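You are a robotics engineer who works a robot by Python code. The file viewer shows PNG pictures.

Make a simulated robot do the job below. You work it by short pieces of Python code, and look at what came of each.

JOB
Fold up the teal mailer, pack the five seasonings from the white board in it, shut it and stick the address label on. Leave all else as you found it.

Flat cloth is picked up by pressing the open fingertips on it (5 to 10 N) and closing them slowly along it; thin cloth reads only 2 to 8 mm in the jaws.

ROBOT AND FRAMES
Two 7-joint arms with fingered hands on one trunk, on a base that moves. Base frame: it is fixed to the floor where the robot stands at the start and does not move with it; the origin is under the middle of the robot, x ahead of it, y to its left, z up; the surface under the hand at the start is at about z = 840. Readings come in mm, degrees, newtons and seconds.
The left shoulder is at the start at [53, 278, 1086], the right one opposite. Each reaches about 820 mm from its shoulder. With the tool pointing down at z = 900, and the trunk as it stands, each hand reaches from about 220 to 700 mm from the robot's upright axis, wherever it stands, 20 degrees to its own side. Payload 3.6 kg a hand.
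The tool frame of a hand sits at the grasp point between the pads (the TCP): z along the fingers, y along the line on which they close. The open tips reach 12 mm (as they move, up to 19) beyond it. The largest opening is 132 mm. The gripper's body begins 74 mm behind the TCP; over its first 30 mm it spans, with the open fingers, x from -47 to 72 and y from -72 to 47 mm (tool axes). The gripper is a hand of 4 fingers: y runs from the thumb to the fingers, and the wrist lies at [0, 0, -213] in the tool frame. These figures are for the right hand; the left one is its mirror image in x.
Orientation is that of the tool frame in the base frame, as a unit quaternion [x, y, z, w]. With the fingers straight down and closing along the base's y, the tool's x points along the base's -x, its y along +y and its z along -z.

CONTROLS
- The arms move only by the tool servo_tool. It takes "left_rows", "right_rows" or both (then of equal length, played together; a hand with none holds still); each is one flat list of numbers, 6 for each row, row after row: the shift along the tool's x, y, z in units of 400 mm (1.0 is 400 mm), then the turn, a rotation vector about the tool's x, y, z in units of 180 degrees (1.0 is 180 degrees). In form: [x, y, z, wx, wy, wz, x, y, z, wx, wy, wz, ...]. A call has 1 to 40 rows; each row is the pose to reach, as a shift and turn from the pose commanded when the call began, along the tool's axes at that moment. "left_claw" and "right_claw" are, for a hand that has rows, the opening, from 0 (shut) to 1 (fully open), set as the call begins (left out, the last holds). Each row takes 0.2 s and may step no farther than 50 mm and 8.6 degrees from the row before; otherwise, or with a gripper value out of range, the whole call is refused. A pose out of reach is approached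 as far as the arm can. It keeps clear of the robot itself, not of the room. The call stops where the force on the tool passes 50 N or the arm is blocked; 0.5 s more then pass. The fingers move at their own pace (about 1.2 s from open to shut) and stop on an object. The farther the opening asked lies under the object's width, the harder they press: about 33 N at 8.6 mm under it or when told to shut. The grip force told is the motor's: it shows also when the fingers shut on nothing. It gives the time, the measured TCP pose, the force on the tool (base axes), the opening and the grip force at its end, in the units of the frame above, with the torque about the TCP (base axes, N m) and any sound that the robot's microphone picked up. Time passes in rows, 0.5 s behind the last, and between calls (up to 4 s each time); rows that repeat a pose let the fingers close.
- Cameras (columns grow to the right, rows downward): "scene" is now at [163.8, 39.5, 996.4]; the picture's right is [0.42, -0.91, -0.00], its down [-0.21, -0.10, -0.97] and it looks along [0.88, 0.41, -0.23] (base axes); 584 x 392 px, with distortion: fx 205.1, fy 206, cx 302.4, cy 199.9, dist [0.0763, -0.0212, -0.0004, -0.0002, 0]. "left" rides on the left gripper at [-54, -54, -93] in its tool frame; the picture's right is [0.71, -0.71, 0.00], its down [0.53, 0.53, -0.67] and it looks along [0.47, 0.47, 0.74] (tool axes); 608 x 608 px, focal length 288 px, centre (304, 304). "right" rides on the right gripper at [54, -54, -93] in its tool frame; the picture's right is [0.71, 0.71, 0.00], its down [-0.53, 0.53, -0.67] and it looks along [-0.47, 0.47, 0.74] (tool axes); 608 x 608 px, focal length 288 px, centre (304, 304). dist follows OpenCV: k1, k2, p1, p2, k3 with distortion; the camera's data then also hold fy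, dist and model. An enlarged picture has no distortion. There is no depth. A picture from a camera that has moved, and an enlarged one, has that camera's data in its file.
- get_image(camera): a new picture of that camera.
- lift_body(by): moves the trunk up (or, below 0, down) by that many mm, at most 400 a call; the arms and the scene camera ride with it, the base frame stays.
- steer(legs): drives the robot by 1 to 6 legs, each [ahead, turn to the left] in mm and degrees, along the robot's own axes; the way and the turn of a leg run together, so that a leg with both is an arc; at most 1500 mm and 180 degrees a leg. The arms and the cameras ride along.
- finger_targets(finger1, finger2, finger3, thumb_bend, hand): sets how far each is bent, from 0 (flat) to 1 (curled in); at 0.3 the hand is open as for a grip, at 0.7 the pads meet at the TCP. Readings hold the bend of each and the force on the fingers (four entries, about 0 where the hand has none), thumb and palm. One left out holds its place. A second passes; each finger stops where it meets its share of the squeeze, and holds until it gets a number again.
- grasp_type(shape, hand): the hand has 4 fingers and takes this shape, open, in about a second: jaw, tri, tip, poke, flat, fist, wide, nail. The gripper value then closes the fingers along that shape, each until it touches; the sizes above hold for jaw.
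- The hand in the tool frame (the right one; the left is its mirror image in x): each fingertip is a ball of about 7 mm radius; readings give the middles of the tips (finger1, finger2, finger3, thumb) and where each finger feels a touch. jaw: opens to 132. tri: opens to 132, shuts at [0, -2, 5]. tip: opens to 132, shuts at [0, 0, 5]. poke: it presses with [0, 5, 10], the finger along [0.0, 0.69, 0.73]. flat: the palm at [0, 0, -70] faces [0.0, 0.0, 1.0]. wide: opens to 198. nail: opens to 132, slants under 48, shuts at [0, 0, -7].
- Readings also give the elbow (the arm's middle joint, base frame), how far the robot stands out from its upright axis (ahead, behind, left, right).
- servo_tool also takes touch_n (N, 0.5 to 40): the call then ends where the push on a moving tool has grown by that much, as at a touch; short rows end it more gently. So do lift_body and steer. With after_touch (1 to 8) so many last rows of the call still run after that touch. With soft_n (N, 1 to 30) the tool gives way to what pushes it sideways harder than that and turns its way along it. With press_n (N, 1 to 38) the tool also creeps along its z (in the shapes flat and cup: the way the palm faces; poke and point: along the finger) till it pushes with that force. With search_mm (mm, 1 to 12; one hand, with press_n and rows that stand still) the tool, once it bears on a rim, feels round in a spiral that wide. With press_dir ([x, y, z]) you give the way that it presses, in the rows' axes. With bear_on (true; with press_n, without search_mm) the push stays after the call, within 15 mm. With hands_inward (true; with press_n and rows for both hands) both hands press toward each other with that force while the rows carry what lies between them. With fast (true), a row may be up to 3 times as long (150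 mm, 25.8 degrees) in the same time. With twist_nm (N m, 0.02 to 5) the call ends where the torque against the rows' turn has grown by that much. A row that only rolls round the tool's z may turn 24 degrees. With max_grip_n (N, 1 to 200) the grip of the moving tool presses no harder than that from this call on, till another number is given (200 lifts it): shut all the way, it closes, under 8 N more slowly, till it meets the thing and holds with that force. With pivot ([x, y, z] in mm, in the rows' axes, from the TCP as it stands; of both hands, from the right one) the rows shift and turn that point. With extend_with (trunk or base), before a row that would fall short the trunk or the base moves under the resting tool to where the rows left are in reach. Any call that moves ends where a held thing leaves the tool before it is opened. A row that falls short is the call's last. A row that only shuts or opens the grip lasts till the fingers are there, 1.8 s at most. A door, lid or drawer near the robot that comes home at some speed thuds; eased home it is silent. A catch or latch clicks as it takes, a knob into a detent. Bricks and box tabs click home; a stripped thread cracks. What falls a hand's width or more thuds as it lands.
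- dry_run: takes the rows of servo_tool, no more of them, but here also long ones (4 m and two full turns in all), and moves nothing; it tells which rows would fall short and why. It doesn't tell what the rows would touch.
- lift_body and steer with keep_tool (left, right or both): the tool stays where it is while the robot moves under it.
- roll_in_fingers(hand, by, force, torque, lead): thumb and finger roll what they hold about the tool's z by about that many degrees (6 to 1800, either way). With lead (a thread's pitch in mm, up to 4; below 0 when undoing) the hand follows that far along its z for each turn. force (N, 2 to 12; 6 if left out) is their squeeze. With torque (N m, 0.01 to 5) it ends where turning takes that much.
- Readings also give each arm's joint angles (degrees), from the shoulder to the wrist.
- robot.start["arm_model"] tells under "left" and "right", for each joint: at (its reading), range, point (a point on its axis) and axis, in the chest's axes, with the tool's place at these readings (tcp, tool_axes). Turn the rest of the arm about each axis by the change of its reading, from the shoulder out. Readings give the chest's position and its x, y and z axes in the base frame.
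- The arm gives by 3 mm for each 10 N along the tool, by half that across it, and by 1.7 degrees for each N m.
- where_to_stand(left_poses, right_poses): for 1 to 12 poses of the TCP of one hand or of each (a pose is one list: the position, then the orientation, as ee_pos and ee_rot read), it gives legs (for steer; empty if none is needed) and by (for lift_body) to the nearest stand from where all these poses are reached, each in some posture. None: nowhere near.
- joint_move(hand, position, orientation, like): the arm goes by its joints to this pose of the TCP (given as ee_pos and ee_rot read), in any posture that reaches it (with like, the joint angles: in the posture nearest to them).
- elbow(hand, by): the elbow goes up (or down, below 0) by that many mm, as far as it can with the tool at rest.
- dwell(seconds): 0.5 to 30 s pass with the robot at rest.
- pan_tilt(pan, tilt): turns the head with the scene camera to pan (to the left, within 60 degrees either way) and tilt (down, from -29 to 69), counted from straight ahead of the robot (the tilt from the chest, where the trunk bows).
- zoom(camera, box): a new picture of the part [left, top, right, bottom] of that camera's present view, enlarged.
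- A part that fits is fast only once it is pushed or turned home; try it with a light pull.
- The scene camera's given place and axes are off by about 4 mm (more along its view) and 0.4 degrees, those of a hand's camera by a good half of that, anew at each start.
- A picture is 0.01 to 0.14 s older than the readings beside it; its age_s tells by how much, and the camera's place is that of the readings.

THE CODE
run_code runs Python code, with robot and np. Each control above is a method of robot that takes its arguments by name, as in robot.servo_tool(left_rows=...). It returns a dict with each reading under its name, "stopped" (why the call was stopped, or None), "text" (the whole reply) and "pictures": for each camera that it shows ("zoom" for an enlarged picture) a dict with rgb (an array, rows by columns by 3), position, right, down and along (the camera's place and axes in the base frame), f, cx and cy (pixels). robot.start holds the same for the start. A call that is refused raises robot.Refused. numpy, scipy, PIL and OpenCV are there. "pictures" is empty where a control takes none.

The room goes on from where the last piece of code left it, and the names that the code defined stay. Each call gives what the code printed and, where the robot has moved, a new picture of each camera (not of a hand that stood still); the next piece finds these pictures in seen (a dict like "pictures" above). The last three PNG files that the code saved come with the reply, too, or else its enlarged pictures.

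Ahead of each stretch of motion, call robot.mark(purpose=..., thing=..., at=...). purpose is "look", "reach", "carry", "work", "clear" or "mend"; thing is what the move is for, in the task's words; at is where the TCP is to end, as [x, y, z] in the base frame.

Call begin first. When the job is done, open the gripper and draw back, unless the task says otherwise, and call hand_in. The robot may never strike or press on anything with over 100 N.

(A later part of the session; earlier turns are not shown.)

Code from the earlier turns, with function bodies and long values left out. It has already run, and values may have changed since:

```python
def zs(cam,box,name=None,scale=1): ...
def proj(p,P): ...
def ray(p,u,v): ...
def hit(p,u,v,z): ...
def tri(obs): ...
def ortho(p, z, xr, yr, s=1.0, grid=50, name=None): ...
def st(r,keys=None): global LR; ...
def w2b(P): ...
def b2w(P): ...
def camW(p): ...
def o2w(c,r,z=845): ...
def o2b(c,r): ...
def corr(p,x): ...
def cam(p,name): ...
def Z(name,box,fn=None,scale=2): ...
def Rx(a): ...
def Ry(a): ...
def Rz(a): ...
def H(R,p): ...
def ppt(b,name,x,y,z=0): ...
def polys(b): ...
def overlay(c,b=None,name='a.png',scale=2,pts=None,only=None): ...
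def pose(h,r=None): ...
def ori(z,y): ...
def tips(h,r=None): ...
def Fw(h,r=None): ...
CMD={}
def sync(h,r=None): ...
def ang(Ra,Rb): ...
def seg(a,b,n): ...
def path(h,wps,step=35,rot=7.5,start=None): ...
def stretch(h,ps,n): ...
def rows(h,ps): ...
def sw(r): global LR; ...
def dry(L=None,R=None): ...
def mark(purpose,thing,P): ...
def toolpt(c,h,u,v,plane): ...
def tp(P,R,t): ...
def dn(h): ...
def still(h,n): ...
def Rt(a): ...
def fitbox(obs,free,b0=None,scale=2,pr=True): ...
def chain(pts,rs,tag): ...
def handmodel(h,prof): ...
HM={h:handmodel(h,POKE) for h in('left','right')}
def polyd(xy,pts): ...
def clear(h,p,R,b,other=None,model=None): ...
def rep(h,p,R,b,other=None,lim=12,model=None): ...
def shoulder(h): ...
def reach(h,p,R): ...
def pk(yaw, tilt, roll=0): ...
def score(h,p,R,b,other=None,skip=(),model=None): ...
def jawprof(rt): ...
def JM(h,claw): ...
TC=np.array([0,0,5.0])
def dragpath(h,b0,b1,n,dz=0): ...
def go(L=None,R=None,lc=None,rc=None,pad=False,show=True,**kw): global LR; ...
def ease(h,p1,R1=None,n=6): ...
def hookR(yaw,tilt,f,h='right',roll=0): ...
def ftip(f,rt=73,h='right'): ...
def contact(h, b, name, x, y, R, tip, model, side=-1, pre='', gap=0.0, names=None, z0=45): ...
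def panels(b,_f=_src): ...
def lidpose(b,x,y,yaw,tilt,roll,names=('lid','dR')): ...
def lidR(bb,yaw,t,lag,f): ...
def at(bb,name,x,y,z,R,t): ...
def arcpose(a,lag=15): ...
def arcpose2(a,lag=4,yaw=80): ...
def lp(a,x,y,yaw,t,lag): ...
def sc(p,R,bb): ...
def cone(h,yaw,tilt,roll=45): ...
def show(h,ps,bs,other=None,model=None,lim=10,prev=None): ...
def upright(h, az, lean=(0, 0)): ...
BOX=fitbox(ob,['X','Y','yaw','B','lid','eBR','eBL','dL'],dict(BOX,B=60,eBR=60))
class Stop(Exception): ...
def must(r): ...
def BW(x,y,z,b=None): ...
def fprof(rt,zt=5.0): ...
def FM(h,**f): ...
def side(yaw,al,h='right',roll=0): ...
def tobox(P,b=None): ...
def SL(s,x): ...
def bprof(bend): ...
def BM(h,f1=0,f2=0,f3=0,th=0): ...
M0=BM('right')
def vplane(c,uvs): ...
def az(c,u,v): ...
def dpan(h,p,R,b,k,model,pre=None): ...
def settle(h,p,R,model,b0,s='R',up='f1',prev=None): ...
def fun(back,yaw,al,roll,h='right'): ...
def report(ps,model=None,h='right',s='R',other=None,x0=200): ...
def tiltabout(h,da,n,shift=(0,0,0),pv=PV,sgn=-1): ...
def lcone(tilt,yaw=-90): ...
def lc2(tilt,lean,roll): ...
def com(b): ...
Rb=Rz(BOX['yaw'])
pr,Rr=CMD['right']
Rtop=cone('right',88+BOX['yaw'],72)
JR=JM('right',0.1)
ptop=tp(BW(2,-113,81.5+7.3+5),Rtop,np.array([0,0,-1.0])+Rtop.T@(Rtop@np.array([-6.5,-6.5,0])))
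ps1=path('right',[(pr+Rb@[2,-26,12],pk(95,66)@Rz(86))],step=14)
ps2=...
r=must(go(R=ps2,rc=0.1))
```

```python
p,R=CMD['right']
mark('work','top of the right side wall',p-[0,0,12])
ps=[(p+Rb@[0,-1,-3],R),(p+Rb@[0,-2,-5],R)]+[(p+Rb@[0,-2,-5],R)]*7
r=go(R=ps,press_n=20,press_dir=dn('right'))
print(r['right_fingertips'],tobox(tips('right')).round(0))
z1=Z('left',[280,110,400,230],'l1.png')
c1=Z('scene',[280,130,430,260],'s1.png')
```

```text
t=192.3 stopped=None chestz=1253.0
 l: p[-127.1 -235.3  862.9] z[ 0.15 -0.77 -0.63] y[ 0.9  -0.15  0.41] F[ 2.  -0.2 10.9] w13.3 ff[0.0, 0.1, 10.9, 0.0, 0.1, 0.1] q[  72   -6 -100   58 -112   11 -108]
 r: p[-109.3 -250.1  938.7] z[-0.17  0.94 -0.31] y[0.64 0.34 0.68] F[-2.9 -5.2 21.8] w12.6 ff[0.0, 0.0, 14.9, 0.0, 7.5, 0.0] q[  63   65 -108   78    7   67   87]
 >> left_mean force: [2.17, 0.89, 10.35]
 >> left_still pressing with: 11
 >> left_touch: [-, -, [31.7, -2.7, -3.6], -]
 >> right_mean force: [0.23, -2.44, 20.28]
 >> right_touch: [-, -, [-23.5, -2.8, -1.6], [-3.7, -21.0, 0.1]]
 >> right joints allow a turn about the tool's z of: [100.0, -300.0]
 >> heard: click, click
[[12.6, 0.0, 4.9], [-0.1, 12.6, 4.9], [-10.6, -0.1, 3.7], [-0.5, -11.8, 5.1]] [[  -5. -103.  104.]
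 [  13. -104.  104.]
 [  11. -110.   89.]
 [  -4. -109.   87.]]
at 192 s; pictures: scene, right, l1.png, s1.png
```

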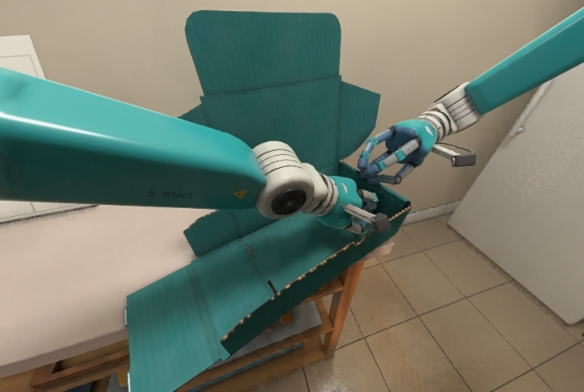

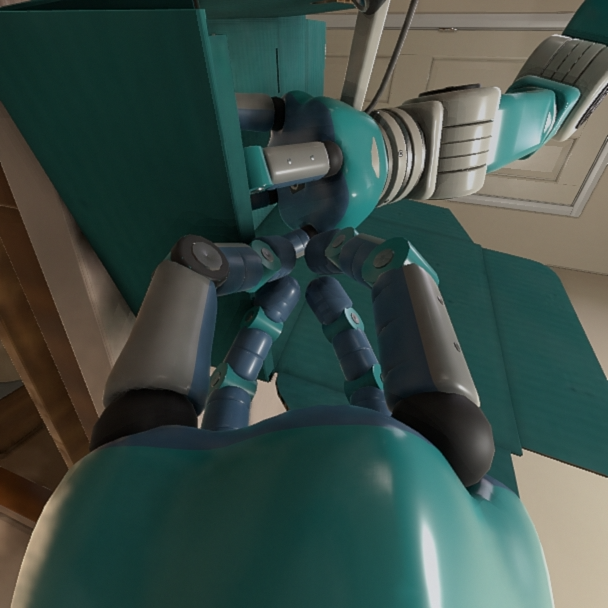

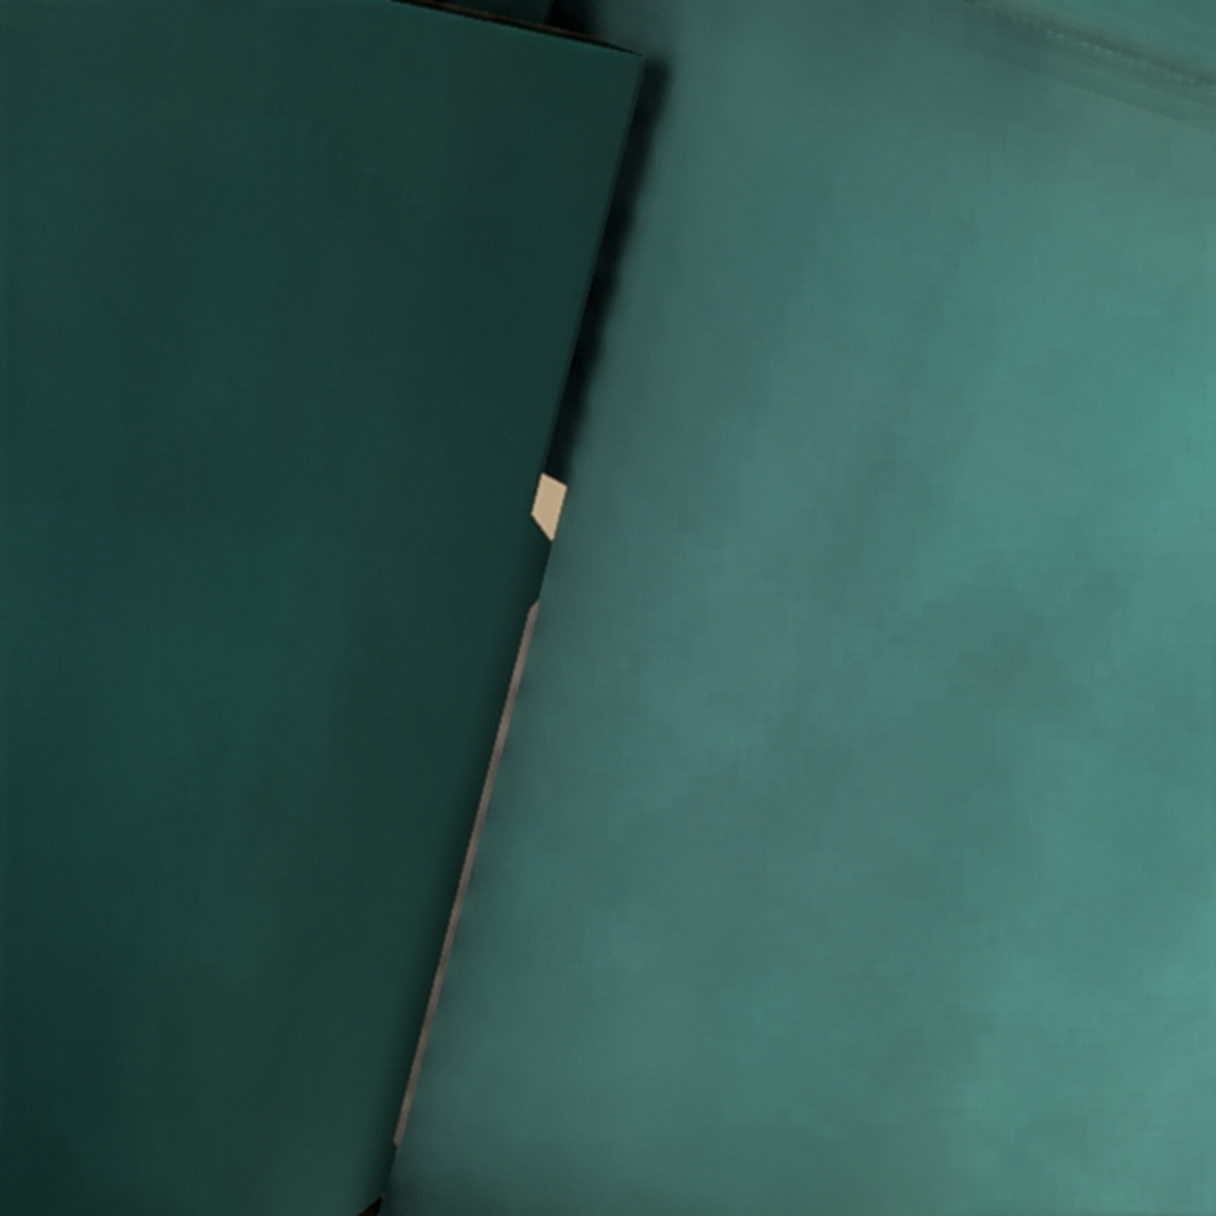

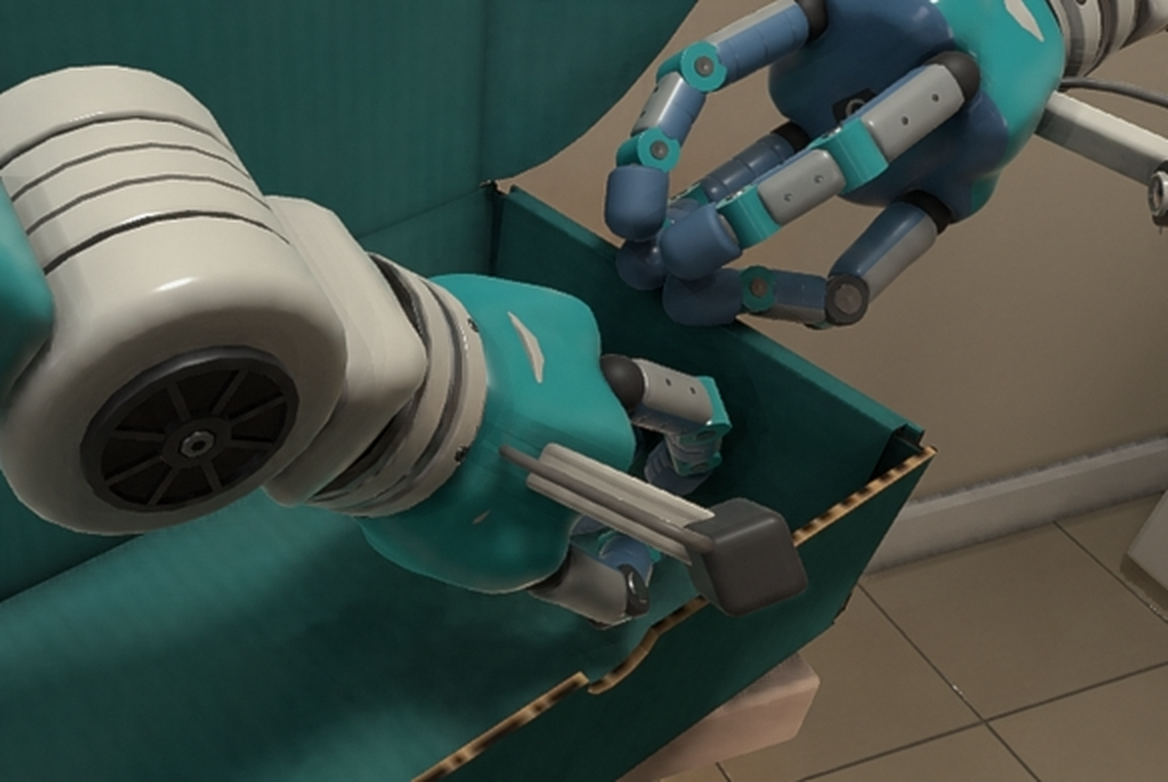

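```python
BOX.update(tR=84,iR=96,eFR=90,eBR=90,F=85,B=84.5,eFL=0,eBL=0,dL=0)
Rb=Rz(BOX['yaw']);ML=JM('left',0.15);JR=JM('right',0.35)
def lcb(yaw,tilt,roll=45): return cone('left',yaw+BOX['yaw'],tilt,roll)
esB=[0,12,25,38,52,66,80,95,110,125,140,153,165]
psB=[];bsB=[]
for e in esB:
    bb=dict(BOX,eBL=e);R=lcb(np.interp(e,[0,60,110,165],[-122,-100,-78,-56]),np.interp(e,[0,90,165],[66,62,56]))
    psB.append((contact('left',bb,'eBL',113,168,R,TC,ML),R));bsB.append(bb)
HRp=(BW(10,-35,14),upright('right',180+BOX['yaw']));HM['right']=JR
show('left',psB,bsB,other=HRp,model=ML,lim=18,prev=psB[0])
print([tobox(p).round(0) for p,R in psB])
print(rep('right',*HRp,BOX,model=JR,lim=30),reach('right',*HRp))
```

```text
[-75.  48. 878.] 0 0 568 eBL/f1d:-0.5 eBL/f1m:4.0 eBL/thd:6.7 eBL/f1p:13.4 eBL/thm:14.1 table/f3p:16.8 table/thp:16.8
[-87.  49. 879.] 12 4 544 eBL/f1d:-0.1 eBL/f1m:6.9 eBL/thd:8.2 eBL/f1p:15.7 sL/thd:16.8 eBL/thm:17.2
[-101.   47.  881.] 14 5 518 eBL/f1d:-0.5 eBL/thd:8.9 eBL/f1m:9.0 eBL/f2d:15.5 iL/thp:17.0 sL/thd:17.5 iL/thm:17.7
[-113.   42.  882.] 13 5 494 eBL/f1d:-0.0 eBL/thd:10.2 eBL/f1m:11.4 eBL/f2d:13.2
[-125.   32.  883.] 15 5 470 eBL/f1d:-0.3 eBL/f2d:9.8 eBL/thd:10.6 eBL/f1m:12.9
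[-134.   20.  884.] 15 6 450 eBL/f1d:-0.3 eBL/f2d:6.5 eBL/thd:10.9 eBL/f1m:13.8 eBL/f3d:17.7
[-139.    6.  885.] 15 6 432 eBL/f1d:-0.3 eBL/f2d:3.4 eBL/thd:11.0 eBL/f1m:14.4 eBL/f3d:14.7
[-141.  -10.  886.] 16 7 420 eBL/f1d:-0.5 eBL/f2d:-0.3 eBL/thd:10.7 eBL/f3d:10.9 eBL/f1m:14.4 eBL/f2m:14.6
[-140.  -22.  886.] 13 7 412 eBL/f2d:-0.4 eBL/f1d:2.8 eBL/f3d:10.6 eFL/cam:13.5 eBL/thd:13.8 eBL/f2m:14.3 eBL/f1m:17.6
[-136.  -34.  886.] 12 6 410 eBL/f2d:-0.0 eFL/cam:6.6 eBL/f1d:6.9 eBL/f3d:10.5 eBL/f2m:14.2 eBL/thd:17.4
[-129.  -45.  886.] 13 6 413 eBL/f2d:-0.4 eFL/cam:5.9 eBL/f3d:9.4 eBL/f1d:10.0 F/cam:10.7 eBL/f2m:13.0 eBL/f2p:14.9
[-121.  -53.  885.] 11 5 418 eBL/f2d:-0.5 F/cam:3.4 eFL/cam:5.3 eBL/f3d:8.6 eBL/f2m:11.2 eBL/f2p:11.7 eBL/f1d:12.8
[-112.  -59.  884.] 11 5 425 eBL/f2d:-0.2 F/cam:5.3 eBL/f3d:8.0 eBL/f2m:8.7 eBL/f2p:8.9 B/f2d:11.7 lid/f2p:12.1
[array([104., 172.,  37.]), array([ 92., 175.,  38.]), array([ 79., 176.,  39.]), array([ 65., 174.,  40.]), array([ 52., 168.,  42.]), array([ 40., 158.,  43.]), array([ 32., 146.,  44.]), array([ 27., 130.,  44.]), array([ 25., 118.,  44.]), array([ 26., 105.,  44.]), array([31., 93., 44.]), array([37., 83., 43.]), array([44., 75., 43.])]
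base/f1d:0.2 base/f2d:0.2 base/f3d:0.2 base/thd:0.2 table/f1d:3.2 table/f2d:3.2 table/f3d:3.2 413.3103981906824
at 192 s; pictures: none, as the robot has not moved
```

```python
psB=[];bsB=[]
for e in esB:
    bb=dict(BOX,eBL=e);R=lcb(np.interp(e,[0,60,110,165],[-120,-100,-79,-58]),np.interp(e,[0,90,165],[64,60,56]),60)
    psB.append((contact('left',bb,'eBL',113,167,R,TC,ML),R));bsB.append(bb)
show('left',psB,bsB,other=HRp,model=ML,lim=11,prev=psB[0])
pl,Rl=CMD['left'];pr,Rr=CMD['right'];print(pl-pose('left')[0],pr-pose('right')[0])
wl=[(pose('left')[0]+Rb@[0,5,5],Rl,8),(BW(0,-62,44),lcb(-90,52,60),22),(BW(0,20,56),lcb(-92,54,60),42),(BW(8,130,54),lcb(-100,58,60),42),(BW(40,200,48),lcb(-110,62,60),38),(BW(88,212,42),lcb(-117,64,60),28),(psB[0][0]+Rb@[13,14,0],psB[0][1],18)]
pL=path('left',wl)
wr=[(pose('right')[0]+Rb@[0,-2,12],Rr,11),(BW(4,-106,122),cone('right',90+BOX['yaw'],56),9),(BW(8,-72,112),cone('right',90+BOX['yaw'],28),14),(BW(10,-42,70),cone('right',90+BOX['yaw'],6),20),(HRp[0]+[0,0,7],HRp[1],20)]
pR=path('right',wr);print(len(pL),len(pR));n=max(len(pL),len(pR))
pL=stretch('left',pL,n);pR=stretch('right',pR,n);HM['left']=ML
for a,c in zip(pL,pR): print(tobox(a[0]).round(0),rep('left',*a,BOX,c,lim=13,model=ML),'||',tobox(c[0]).round(0),rep('right',*c,BOX,lim=13,model=JR))
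d=dry(L=pL,R=pR)
```

```text
[-77.  47. 879.] 0 0 557 eBL/f1d:-0.0 eBL/thd:1.7 eBL/f1m:4.7 eBL/thm:8.3
[-88.  48. 880.] 12 4 535 eBL/f1d:-0.2 eBL/thd:3.3 eBL/f1m:6.8
[-101.   46.  881.] 13 4 511 eBL/f1d:-0.0 eBL/thd:5.2 eBL/f1m:9.1
[-113.   41.  882.] 13 4 489 eBL/f1d:-0.1 eBL/thd:6.7 eBL/f1m:11.0
[-124.   32.  883.] 14 5 467 eBL/f1d:-0.4 eBL/thd:8.0
[-133.   21.  884.] 14 5 447 eBL/f1d:-0.5 eBL/f2d:9.1 eBL/thd:9.3
[-138.    7.  885.] 14 6 431 eBL/f1d:-0.4 eBL/f2d:6.1 eBL/thd:10.3
[-141.   -7.  886.] 15 6 419 eBL/f1d:-0.0 eBL/f2d:2.9
[-139.  -22.  886.] 15 6 413 eBL/f2d:-0.1 eBL/f1d:0.5
[-135.  -34.  886.] 12 6 411 eBL/f2d:-0.2 eBL/f1d:4.2
[-129.  -44.  886.] 12 6 413 eBL/f2d:-0.0 eBL/f1d:8.0
[-121.  -52.  885.] 11 5 418 eBL/f2d:-0.4 eBL/f2p:8.9 eBL/f2m:9.6 eBL/f1d:10.6
[-113.  -58.  884.] 10 5 424 eBL/f2d:-0.0 eBL/f2p:5.4 eBL/f2m:6.1 B/f2p:8.4 lid/f2p:8.6 dL/f2p:8.9 B/f2m:9.1
[-0.22617684 -1.69284387 -4.905     ] [-1.60378143  0.53769988 -9.81      ]
17 16
[-11. -91.  21.] base/f3d:-1.8 iR/f1d:0.4 table/f3d:1.2 base/thd:2.7 iR/f2d:3.3 eFR/f1d:4.0 base/f3p:4.6 || [   3. -111.   94.] iR/f3d:-7.3 iR/thd:-7.3 sR/f3d:-7.3 sR/thd:-7.3 tR/f3d:-5.4 tR/thd:-5.2 eBR/f3d:-4.7
[-10. -88.  26.] base/f3d:3.2 iR/f1d:3.7 table/f3d:6.2 iR/f2d:6.6 eFR/f1d:7.3 base/thd:7.7 base/f3p:9.5 || [   3. -112.  101.] tR/f3d:-7.3 tR/thd:-7.3 iR/thd:-6.5 iR/f3d:-6.3 sR/thd:-4.0 sR/f3d:-3.8 eBR/f3d:1.2
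[ -5. -75.  35.] base/f3d:11.9 || [   4. -113.  108.] tR/thd:-1.1 tR/f3d:-0.7 iR/thd:0.4 iR/f3d:0.6 sR/f3d:1.5 sR/thd:1.9 eBR/f3d:7.3
[ -0. -62.  44.]  || [   4. -111.  112.] tR/thd:3.7 tR/f3d:3.9 iR/thd:5.1 iR/f3d:5.3 sR/f3d:6.2 sR/thd:6.3 dR/f2p:9.6
[  0. -21.  50.]  || [   4. -109.  116.] tR/thd:8.0 tR/f3d:8.2 iR/thd:9.5 iR/f3d:9.6 sR/f3d:10.6 sR/thd:10.6 dR/palm:10.8
[ 0. 20. 56.]  || [   4. -107.  120.] dR/palm:5.9 dR/f3p:10.8 dR/f3m:11.5 tR/thd:12.6 tR/f3d:12.7 dR/f2p:13.0
[ 3. 57. 55.]  || [   5. -101.  121.] dR/palm:0.5 dR/f3p:7.0 dR/f3m:8.1
[ 5. 93. 55.]  || [  6. -93. 118.] dR/palm:-0.4 dR/f3p:5.2 dR/f3m:8.3
[  8. 130.  54.]  || [  6. -85. 116.] dR/palm:1.8 dR/f3p:9.8 dR/neck:11.3 dR/f3m:12.1
[ 19. 153.  52.]  || [  7. -77. 113.] dR/palm:10.5
[ 29. 177.  50.]  || [  8. -68. 107.] 
[ 40. 200.  48.]  || [  9. -59.  94.] 
[ 64. 206.  45.] eBL/f2d:-0.4 eBL/f3d:10.0 eBL/f2m:11.0 || [  9. -50.  81.] 
[ 88. 212.  42.] eBL/f2d:10.9 eBL/f1d:11.3 || [ 10. -42.  67.] 
[ 97. 203.  40.] eBL/f1d:2.2 || [ 10. -39.  52.] 
[106. 194.  39.] eBL/f1d:3.8 eBL/thd:10.3 || [ 10. -37.  36.] 
[115. 185.  37.] eBL/f1d:12.9 table/f3p:12.9 || [ 10. -35.  21.] base/f1d:7.2 base/f2d:7.2 base/f3d:7.2 base/thd:7.2 table/f1d:10.2 table/f2d:10.2 table/f3d:10.2
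every row is in reach
left fingertips at the last pose, as now bent (base frame): [[476.0, -11.0, 886.0], [495.0, -8.0, 882.0], [489.0, 0.0, 866.0], [471.0, -3.0, 870.0]]
right fingertips at the last pose, as now bent (base frame): [[504.0, -241.0, 858.0], [520.0, -231.0, 858.0], [527.0, -246.0, 859.0], [515.0, -256.0, 858.0]]
at 192 s; pictures: scene
```

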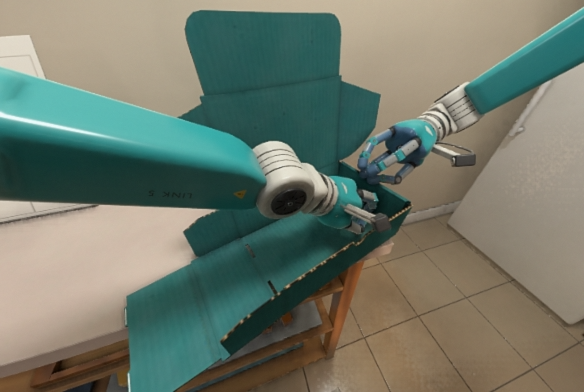

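```python
JR=JM('right',0.24);HM['right']=JR
wl=[(pose('left')[0]+Rb@[1,6,7],Rl,9),(BW(0,-62,44),lcb(-90,52,60),22),(BW(0,20,56),lcb(-92,54,60),42),(BW(8,135,54),lcb(-100,58,60),42),(BW(38,208,48),lcb(-110,62,60),40),(BW(80,226,43),lcb(-116,64,60),30),(BW(112,212,40),lcb(-119,64,60),36),(psB[0][0]+Rb@[15,14,0],psB[0][1],28)]
pL=path('left',wl)
wr=[(pose('right')[0]+Rb@[-2,-2,16],Rr,14),(BW(-12,-104,120),cone('right',88+BOX['yaw'],58),11),(BW(-12,-70,110),cone('right',88+BOX['yaw'],30),14),(BW(2,-42,70),cone('right',90+BOX['yaw'],6),22),(HRp[0]+[0,0,6],HRp[1],20)]
pR=path('right',wr);n=max(len(pL),len(pR))
pL=stretch('left',pL,n);pR=stretch('right',pR,n)
for a,c in list(zip(pL,pR))[2:-1]:
    s1,s2=rep('left',*a,BOX,c,lim=9,model=ML),rep('right',*c,BOX,lim=9,model=JR)
    if s1 or s2: print(tobox(a[0]).round(0),s1,'||',tobox(c[0]).round(0),s2)
assert min(dpan('right',*c,BOX,'dR',JR) for c in pR)>6 and min(dpan('left',*a,BOX,'eBL',ML) for a in pL)>6
mark('reach','back left ear of the mailer',pL[-1][0])
r=must(go(L=pL,R=pR,lc=0.15,rc=0.24))
mark('work','floor of the mailer',HRp[0])
r=must(go(R=still('right',8),press_n=28,press_dir=dn('right'),bear_on=True))
c1=Z('scene',[120,100,440,380],'s1.png');c2=Z('left',[0,0,608,608],'l1.png');c3=Z('right',[0,0,608,608],'r1.png')
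```

```text
t=197.8 stopped=None chestz=1252.3
 l: p[-65.1  63.7 880.8] z[-0.27 -0.86 -0.43] y[ 0.76 -0.46  0.45] F[ 0.1  0.6 -0.1] w19.3 ff[0.1, 0.1, 0.0, 0.1, 0.0, 0.1] q[  79   22 -133   54 -148  -62  -79]
 r: p[-119.2 -173.6  859.8] z[-0. -0. -1.] y[ 0.53  0.85 -0.  ] F[-0.1 -0.2 -0.2] w32.2 ff[0.1, 0.0, 0.1, 0.1, 0.0, 0.0] q[  26   25  -35  105 -143  108  172]
 >> left joints allow a turn about the tool's z of: [100.0, -250.0]
 >> right joints allow a turn about the tool's z of: [10.0, -360.0]
t=199.9 stopped=None chestz=1253.1
 l: p[-66.4  65.6 882.1] z[-0.26 -0.86 -0.43] y[ 0.76 -0.46  0.45] F[-0.9  0.  -0.1] w19.3 ff[0.1, 0.0, 0.0, 0.0, 0.0, 0.0] q[  79   22 -133   55 -148  -62  -79]
 r: p[-116.2 -171.1  852.7] z[ 0.01  0.   -1.  ] y[0.53 0.85 0.01] F[ 0.4  1.3 33.9] w31.1 ff[7.0, 7.0, 7.1, 0.0, 12.6, 0.0] q[  26   25  -35  104 -144  106  172]
 >> left_mean force: [0.0, 0.02, -0.07]
 >> right_mean force: [-0.31, -2.27, 20.52]
 >> right_still pressing with: 28
 >> right_touch: [[16.2, -1.2, 9.7], [2.6, 17.6, 11.7], [-16.6, -1.3, 10.4], [1.7, -16.6, 10.0]]
 >> right joints allow a turn about the tool's z of: [20.0, -360.0]
at 200 s; pictures: scene, right, left, s1.png, l1.png, r1.png
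```

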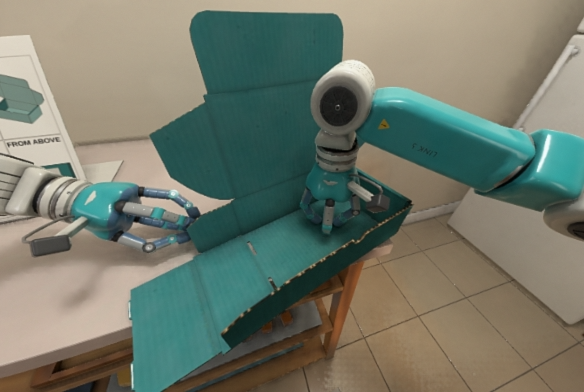

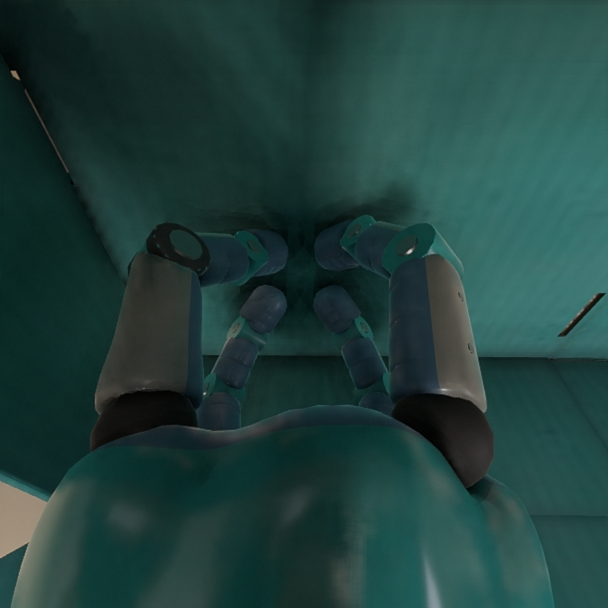

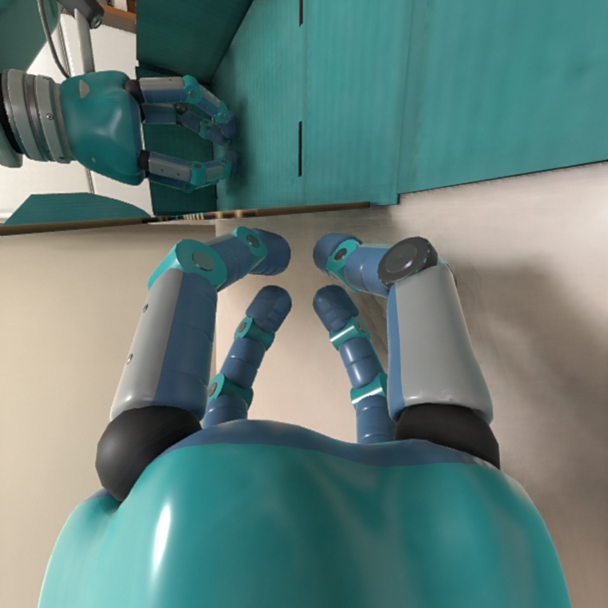

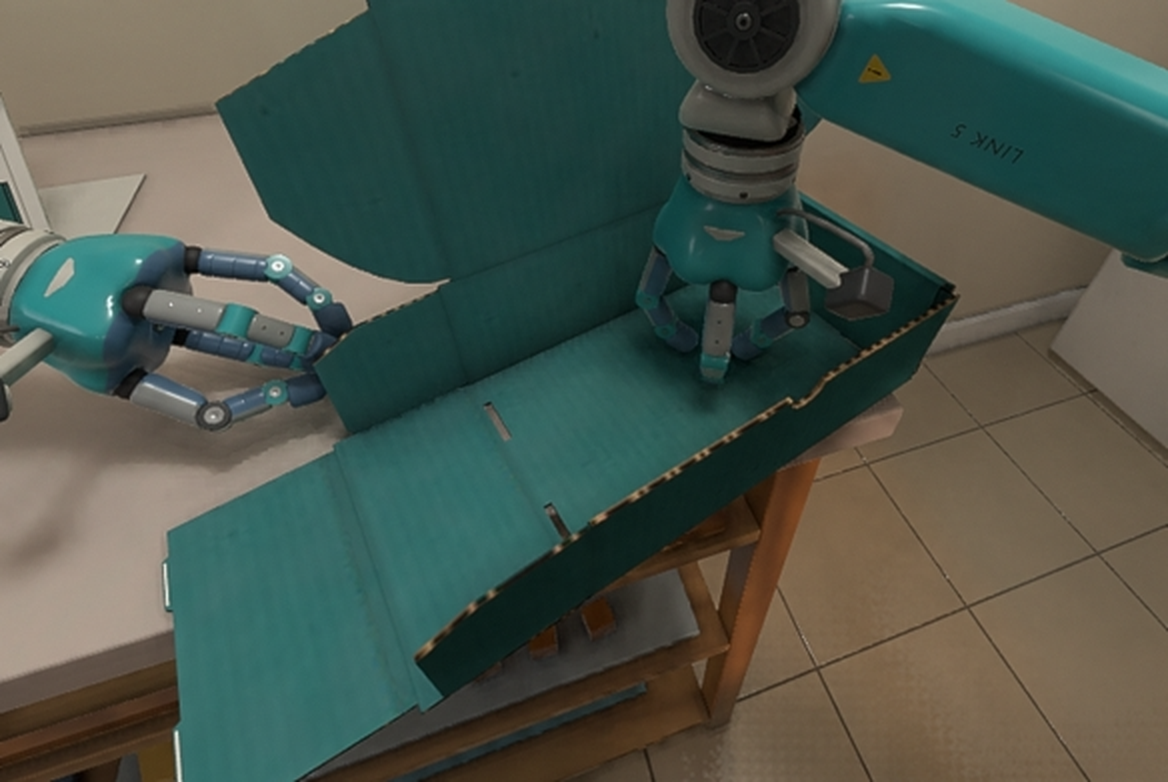

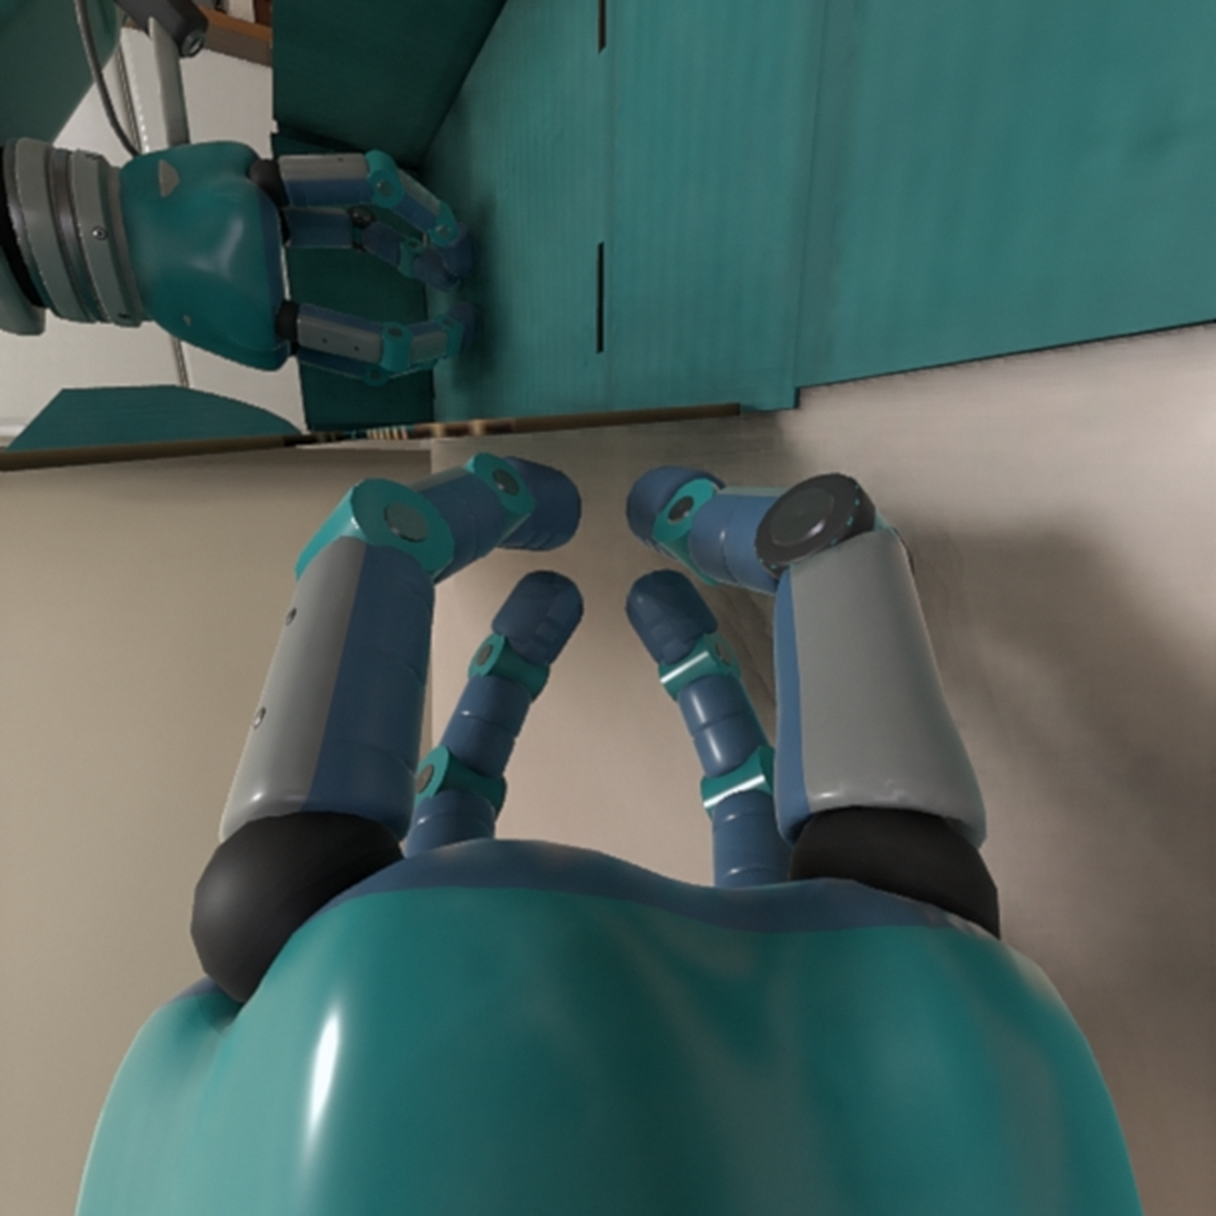

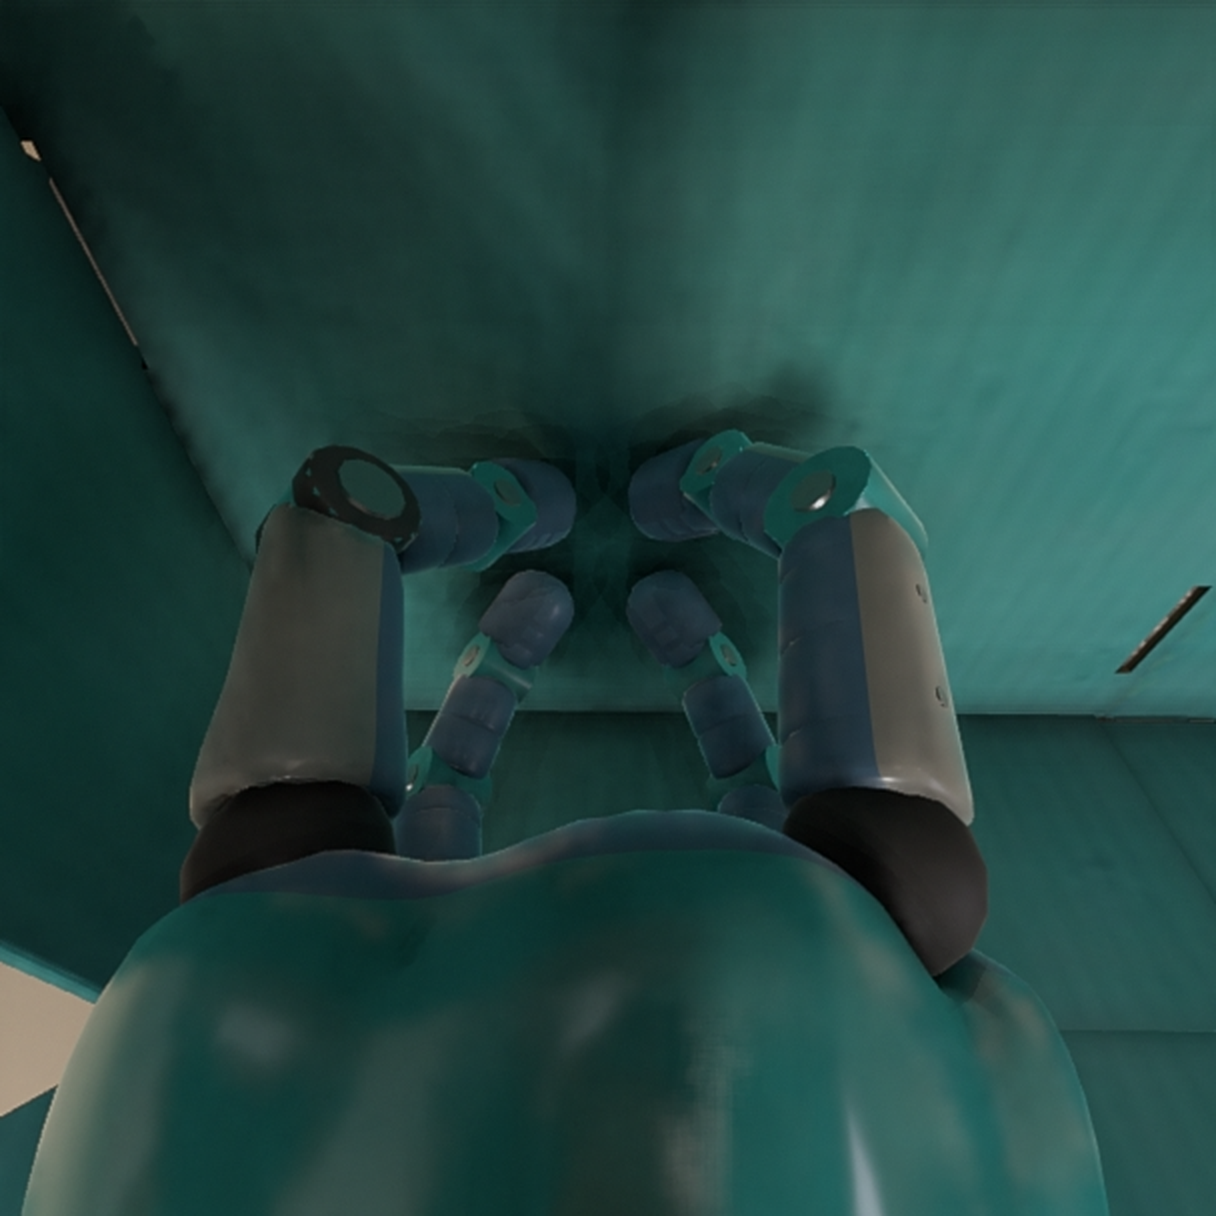

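```python
obs=[(c1,(957,297),('F',-153,-116.5,0)),(c1,(789,400),('F',-153,11,0)),(c1,(591,523),('F',-153,116.5,0)),(c1,(418,658),('eFL',-134,188,0)),(c1,(449,279),('lid',153.5,109,1.5)),(c1,(316,364),('eBL',134,188,0)),(c1,(168,531),('iL',70,278.3,1.5)),(c1,(218,103),('dL',270,176.5,0)),
(c1,(487,403),SL(1,55.5)),(c1,(509,440),SL(1,24.5)),(c1,(549,506),SL(1,-24.5)),(c2,(601,243),SL(1,24.5)),(c2,(599,352),SL(1,55.5)),(c2,(603,50),SL(1,-24.5)),(c2,(799,408),('sL',76.5,197,1.5)),(c3,(1203,587),SL(1,24.5)),(c3,(1122,672),SL(1,55.5))]
b=fitbox(obs,['X','Y','yaw','F','B','eBL','eFL','dL'],BOX);BOX.update(b);Rb=Rz(BOX['yaw']);HR=pose('right')
overlay(c1,b,'a.png')
psB=[];bsB=[]
for e in esB:
    bb=dict(BOX,eBL=e);R=lcb(np.interp(e,[0,60,110,165],[-120,-100,-79,-58]),np.interp(e,[0,90,165],[64,60,57]),np.interp(e,[0,120,165],[60,60,56]))
    psB.append((contact('left',bb,'eBL',113,167,R,TC,ML),R));bsB.append(bb)
show('left',psB,bsB,other=HR,model=ML,lim=9)
d=dry(L=psB)
```

```text
{'X': -134.6, 'Y': -145.5, 'yaw': 13.0, 'F': 84.0, 'B': 81.2, 'eBL': 2.5, 'eFL': -0.9, 'dL': 8.4} res [ -0.  -1.   0.   0.  -1.   1.  -3.   1.  -1.  -1.  -3.   1.   1.  -2.  -1.   1.  -2.  -1.  -2.  -3.  -3.  -4.  -3.  -1.  -2.  -2.  -4.   0. -16.  -8.   5.
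  10.   5.  10.]
[-71.  45. 877.] 22 0 564 eBL/f1d:-0.2 eBL/thd:2.7 eBL/f1m:3.7 eBL/thm:8.8
[-83.  45. 879.] 12 4 541 eBL/f1d:-0.3 eBL/thd:4.3 eBL/f1m:5.8
[-95.  44. 881.] 13 4 517 eBL/f1d:-0.1 eBL/thd:6.1 eBL/f1m:8.3
[-107.   39.  883.] 13 4 494 eBL/f1d:-0.2 eBL/thd:7.6
[-118.   30.  885.] 14 5 471 eBL/f1d:-0.3 eBL/thd:8.9
[-127.   19.  886.] 14 5 451 eBL/f1d:-0.2
[-133.    5.  888.] 15 6 434 eBL/f1d:-0.5 eBL/f2d:6.0
[-135.  -10.  888.] 15 6 422 eBL/f1d:-0.5 eBL/f2d:2.5
[-133.  -25.  889.] 15 6 416 eBL/f2d:-0.4 eBL/f1d:0.3
[-129.  -36.  888.] 12 6 415 eBL/f2d:-0.4 eBL/f1d:4.2
[-123.  -47.  888.] 12 5 417 eBL/f2d:-0.1 eBL/f1d:8.4
[-115.  -55.  887.] 11 4 423 eBL/f2d:-0.4
[-106.  -60.  886.] 10 4 429 eBL/f2d:-0.3 eBL/f2p:7.6 eBL/f2m:8.3
left hand would fall short: row 13 (row 13: joint 5 at its end (1 is at the shoulder); short by 13.0 mm and 5.0 degrees; another posture of the arm reaches the last pose; with extend_with the robot looks for a place from which the rows are in reach)
left fingertips at the last pose, as now bent (base frame): [[498.0, -144.0, 890.0], [506.0, -122.0, 886.0], [493.0, -122.0, 866.0], [485.0, -143.0, 871.0]]
at 200 s; pictures: scene, a.png
```

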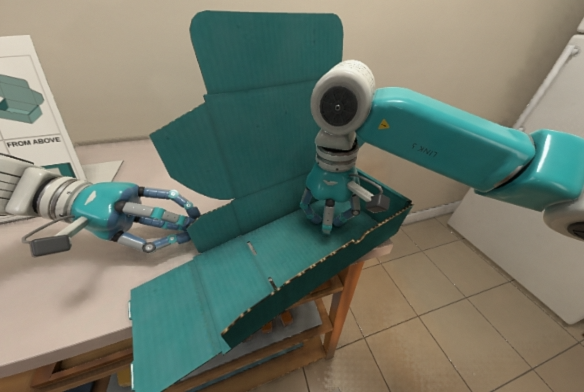

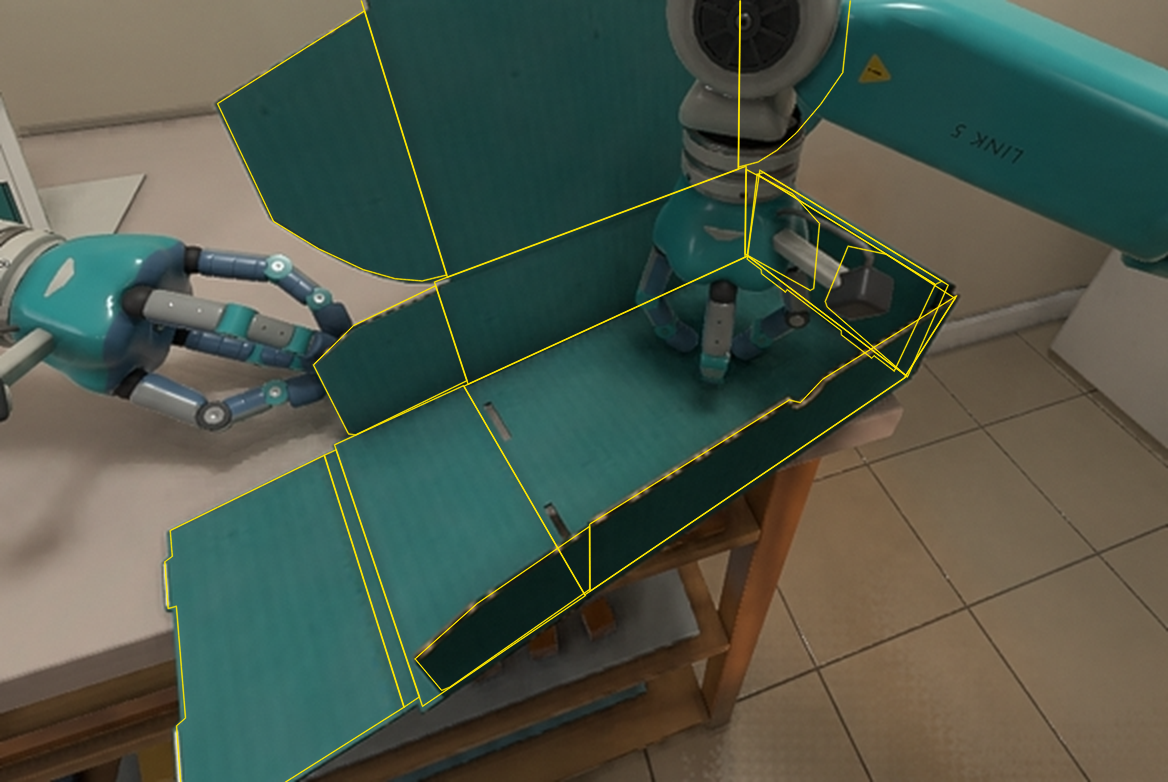

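```python
def mkB(yend,tend):
    o=[];bs=[]
    for e in esB:
        bb=dict(BOX,eBL=e);R=lcb(np.interp(e,[0,60,110,165],[-120,-100,-82,yend]),np.interp(e,[0,90,165],[64,62,tend]),np.interp(e,[0,120,165],[60,62,62]))
        o.append((contact('left',bb,'eBL',115,167,R,TC,ML),R));bs.append(bb)
    return o,bs
esF=[0,12,25,38,52,66,80,95,110,125,140,153,167]
def mkF(y0,y1,t0,t1,ro=(45,60)):
    o=[];bs=[]
    for e in esF:
        bb=dict(BOX,eBL=85,eFL=e);R=lcb(np.interp(e,[0,90,165],[y0,-88,y1]),np.interp(e,[0,90,165],[t0,58,t1]),np.interp(e,[0,120],ro))
        o.append((contact('left',bb,'eFL',-115,167,R,TC,ML),R));bs.append(bb)
    return o,bs
psF,bsF=mkF(-55,-108,62,52)
show('left',psF,bsF,other=HR,model=ML,lim=12,prev=psF[0])
for ye,te in((-66,60),(-62,63),(-70,58)):
    psB,bsB=mkB(ye,te);print(ye,te,rep('left',*psB[-1],bsB[-1],HR,lim=12,model=ML))
    link=[(BW(20,110,70),lcb(-75,60,60)),(BW(-20,190,70),lcb(-70,62,55)),(BW(-85,222,48),lcb(-60,62,48)),(BW(-112,200,42),psF[0][1])]
    d=dry(L=psB+link+psF)
```

```text
[-275.   -3.  880.] 0 0 340 eFL/f2d:-0.3 eFL/f2m:5.0 eFL/f3d:8.3
[-265.    3.  881.] 12 4 335 eFL/f2d:-0.1 eFL/f2m:7.3 eFL/f3d:10.2
[-252.    7.  883.] 14 4 335 eFL/f2d:-0.4 eFL/f2m:9.0 eFL/f3d:11.4
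[-239.    8.  884.] 14 4 339 eFL/f2d:-0.3 eFL/f1d:10.9 eFL/f2m:10.9
[-224.    5.  886.] 15 5 349 eFL/f2d:-0.2 eFL/f1d:7.2
[-211.   -2.  887.] 15 5 362 eFL/f2d:-0.3 eFL/f1d:3.2
[-200.  -12.  888.] 15 5 377 eFL/f1d:-0.0 eFL/f2d:0.5
[-192.  -22.  888.] 13 4 391 eFL/f1d:-0.1 eFL/f2d:4.7 eFL/thd:11.7
[-187.  -34.  889.] 13 4 404 eFL/f1d:-0.0 eBL/f2m:7.8 eBL/f2p:8.4 eFL/f2d:9.4 eFL/thd:10.0
[-186.  -47.  889.] 14 4 417 eFL/f1d:-0.4 eBL/f2p:5.8 eBL/f2m:6.4 eFL/thd:7.3
[-187.  -61.  888.] 14 4 428 eFL/f1d:-0.3 eFL/thd:4.9 eBL/f3p:8.4 eBL/f3m:9.1 eFL/f1m:10.1
[-192.  -72.  888.] 12 4 436 eFL/f1d:-0.3 eFL/thd:2.6 eFL/f1m:7.8 eBL/f3p:9.1 eBL/f3m:9.8 eFL/thp:11.6 F/thp:11.9
[-199.  -83.  886.] 14 3 442 eFL/f1d:-0.5 eFL/thd:-0.3 eFL/thp:1.3 F/thp:1.4 eFL/thm:2.0 F/thm:2.1 eFL/f1m:4.9
-66 60 eBL/f2d:-0.2 eBL/f2p:3.6 eBL/f2m:4.3 B/f2p:6.4 lid/f2p:6.5 dL/f2p:6.7 B/f2m:7.1
left hand would fall short: row 18 (row 18: joint 5, 7 at its end (1 is at the shoulder); short by 31.0 mm and 1.0 degrees; another posture of the arm reaches the last pose; with extend_with the robot looks for a place from which the rows are in reach)
left fingertips at the last pose, as now bent (base frame): [[408.0, -200.0, 890.0], [429.0, -191.0, 886.0], [419.0, -180.0, 867.0], [399.0, -189.0, 873.0]]
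-62 63 eBL/f2d:-0.5 eBL/f2p:6.2 eBL/f2m:6.9 B/f2p:8.4 eBL/f3d:8.6 lid/f2p:8.8 dL/f2p:8.9
left hand would fall short: row 18 (row 18: joint 5, 7 at its end (1 is at the shoulder); short by 31.0 mm and 1.0 degrees; another posture of the arm reaches the last pose; with extend_with the robot looks for a place from which the rows are in reach)
left fingertips at the last pose, as now bent (base frame): [[408.0, -200.0, 890.0], [429.0, -191.0, 886.0], [419.0, -180.0, 867.0], [399.0, -189.0, 873.0]]
-70 58 eBL/f2d:-0.3 eBL/f2p:1.3 eBL/f2m:2.0 B/f2p:4.3 lid/f2p:4.3 B/f2m:5.0 dL/f2p:5.0
left hand would fall short: row 17, 18 (row 17: joint 5, 7 at its end (1 is at the shoulder); short by 5.0 mm and 1.0 degrees; another posture of the arm reaches the last pose; with extend_with the robot looks for a place from which the rows are in reach)
left fingertips at the last pose, as now bent (base frame): [[408.0, -200.0, 890.0], [429.0, -191.0, 886.0], [419.0, -180.0, 867.0], [399.0, -189.0, 873.0]]
at 200 s; pictures: scene
```

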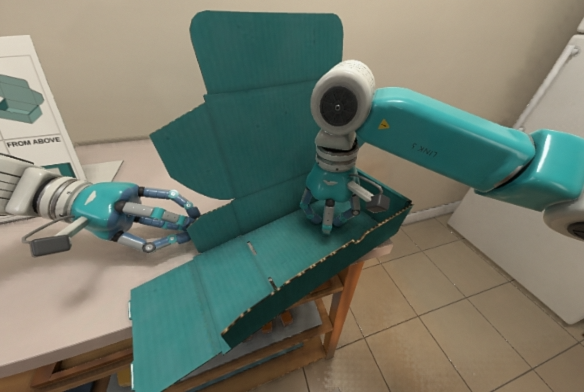

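```python
psB,bsB=mkB(-61,63)
ps=path('left',[(psB[0][0]+Rb@[5,3,0],psB[0][1])],step=18)+psB[1:]+[(psB[-1][0]+Rb@[3,-1,0],psB[-1][1])]
mark('work','back left ear of the mailer',ps[-1][0])
r=go(L=ps)
c1=Z('scene',[150,120,430,340],'s1.png');c2=Z('left',[0,0,608,608],'l1.png')
```

```text
t=203.3 stopped=None chestz=1254.0
 l: p[-106.   -59.5  882.3] z[ 0.6  -0.66 -0.46] y[0.8  0.43 0.42] F[-3.9 -0.6  1.5] w18.5 ff[0.1, 4.0, 0.0, 0.0, 0.1, 0.0] q[   2   -6  -35   98 -164   43 -141]
 r: p[-116.5 -172.7  856.3] z[ 0.  0. -1.] y[0.53 0.85 0.  ] F[ 1.9  0.4 27.1] w31.9 ff[10.8, 1.4, 2.7, 0.0, 11.6, 0.0] q[  26   25  -35  104 -143  107  172]
 >> left_touch: [-, [0.3, 34.3, -2.9], -, -]
 >> right_still pressing with: 28
 >> right_touch: [[24.1, 0.2, 12.7], [-0.1, 20.3, 13.0], [-21.1, -0.6, 12.9], [1.5, -25.6, 13.0]]
 >> left joints allow a turn about the tool's z of: [30.0, -10.0]
at 203 s; pictures: scene, left, s1.png, l1.png
```

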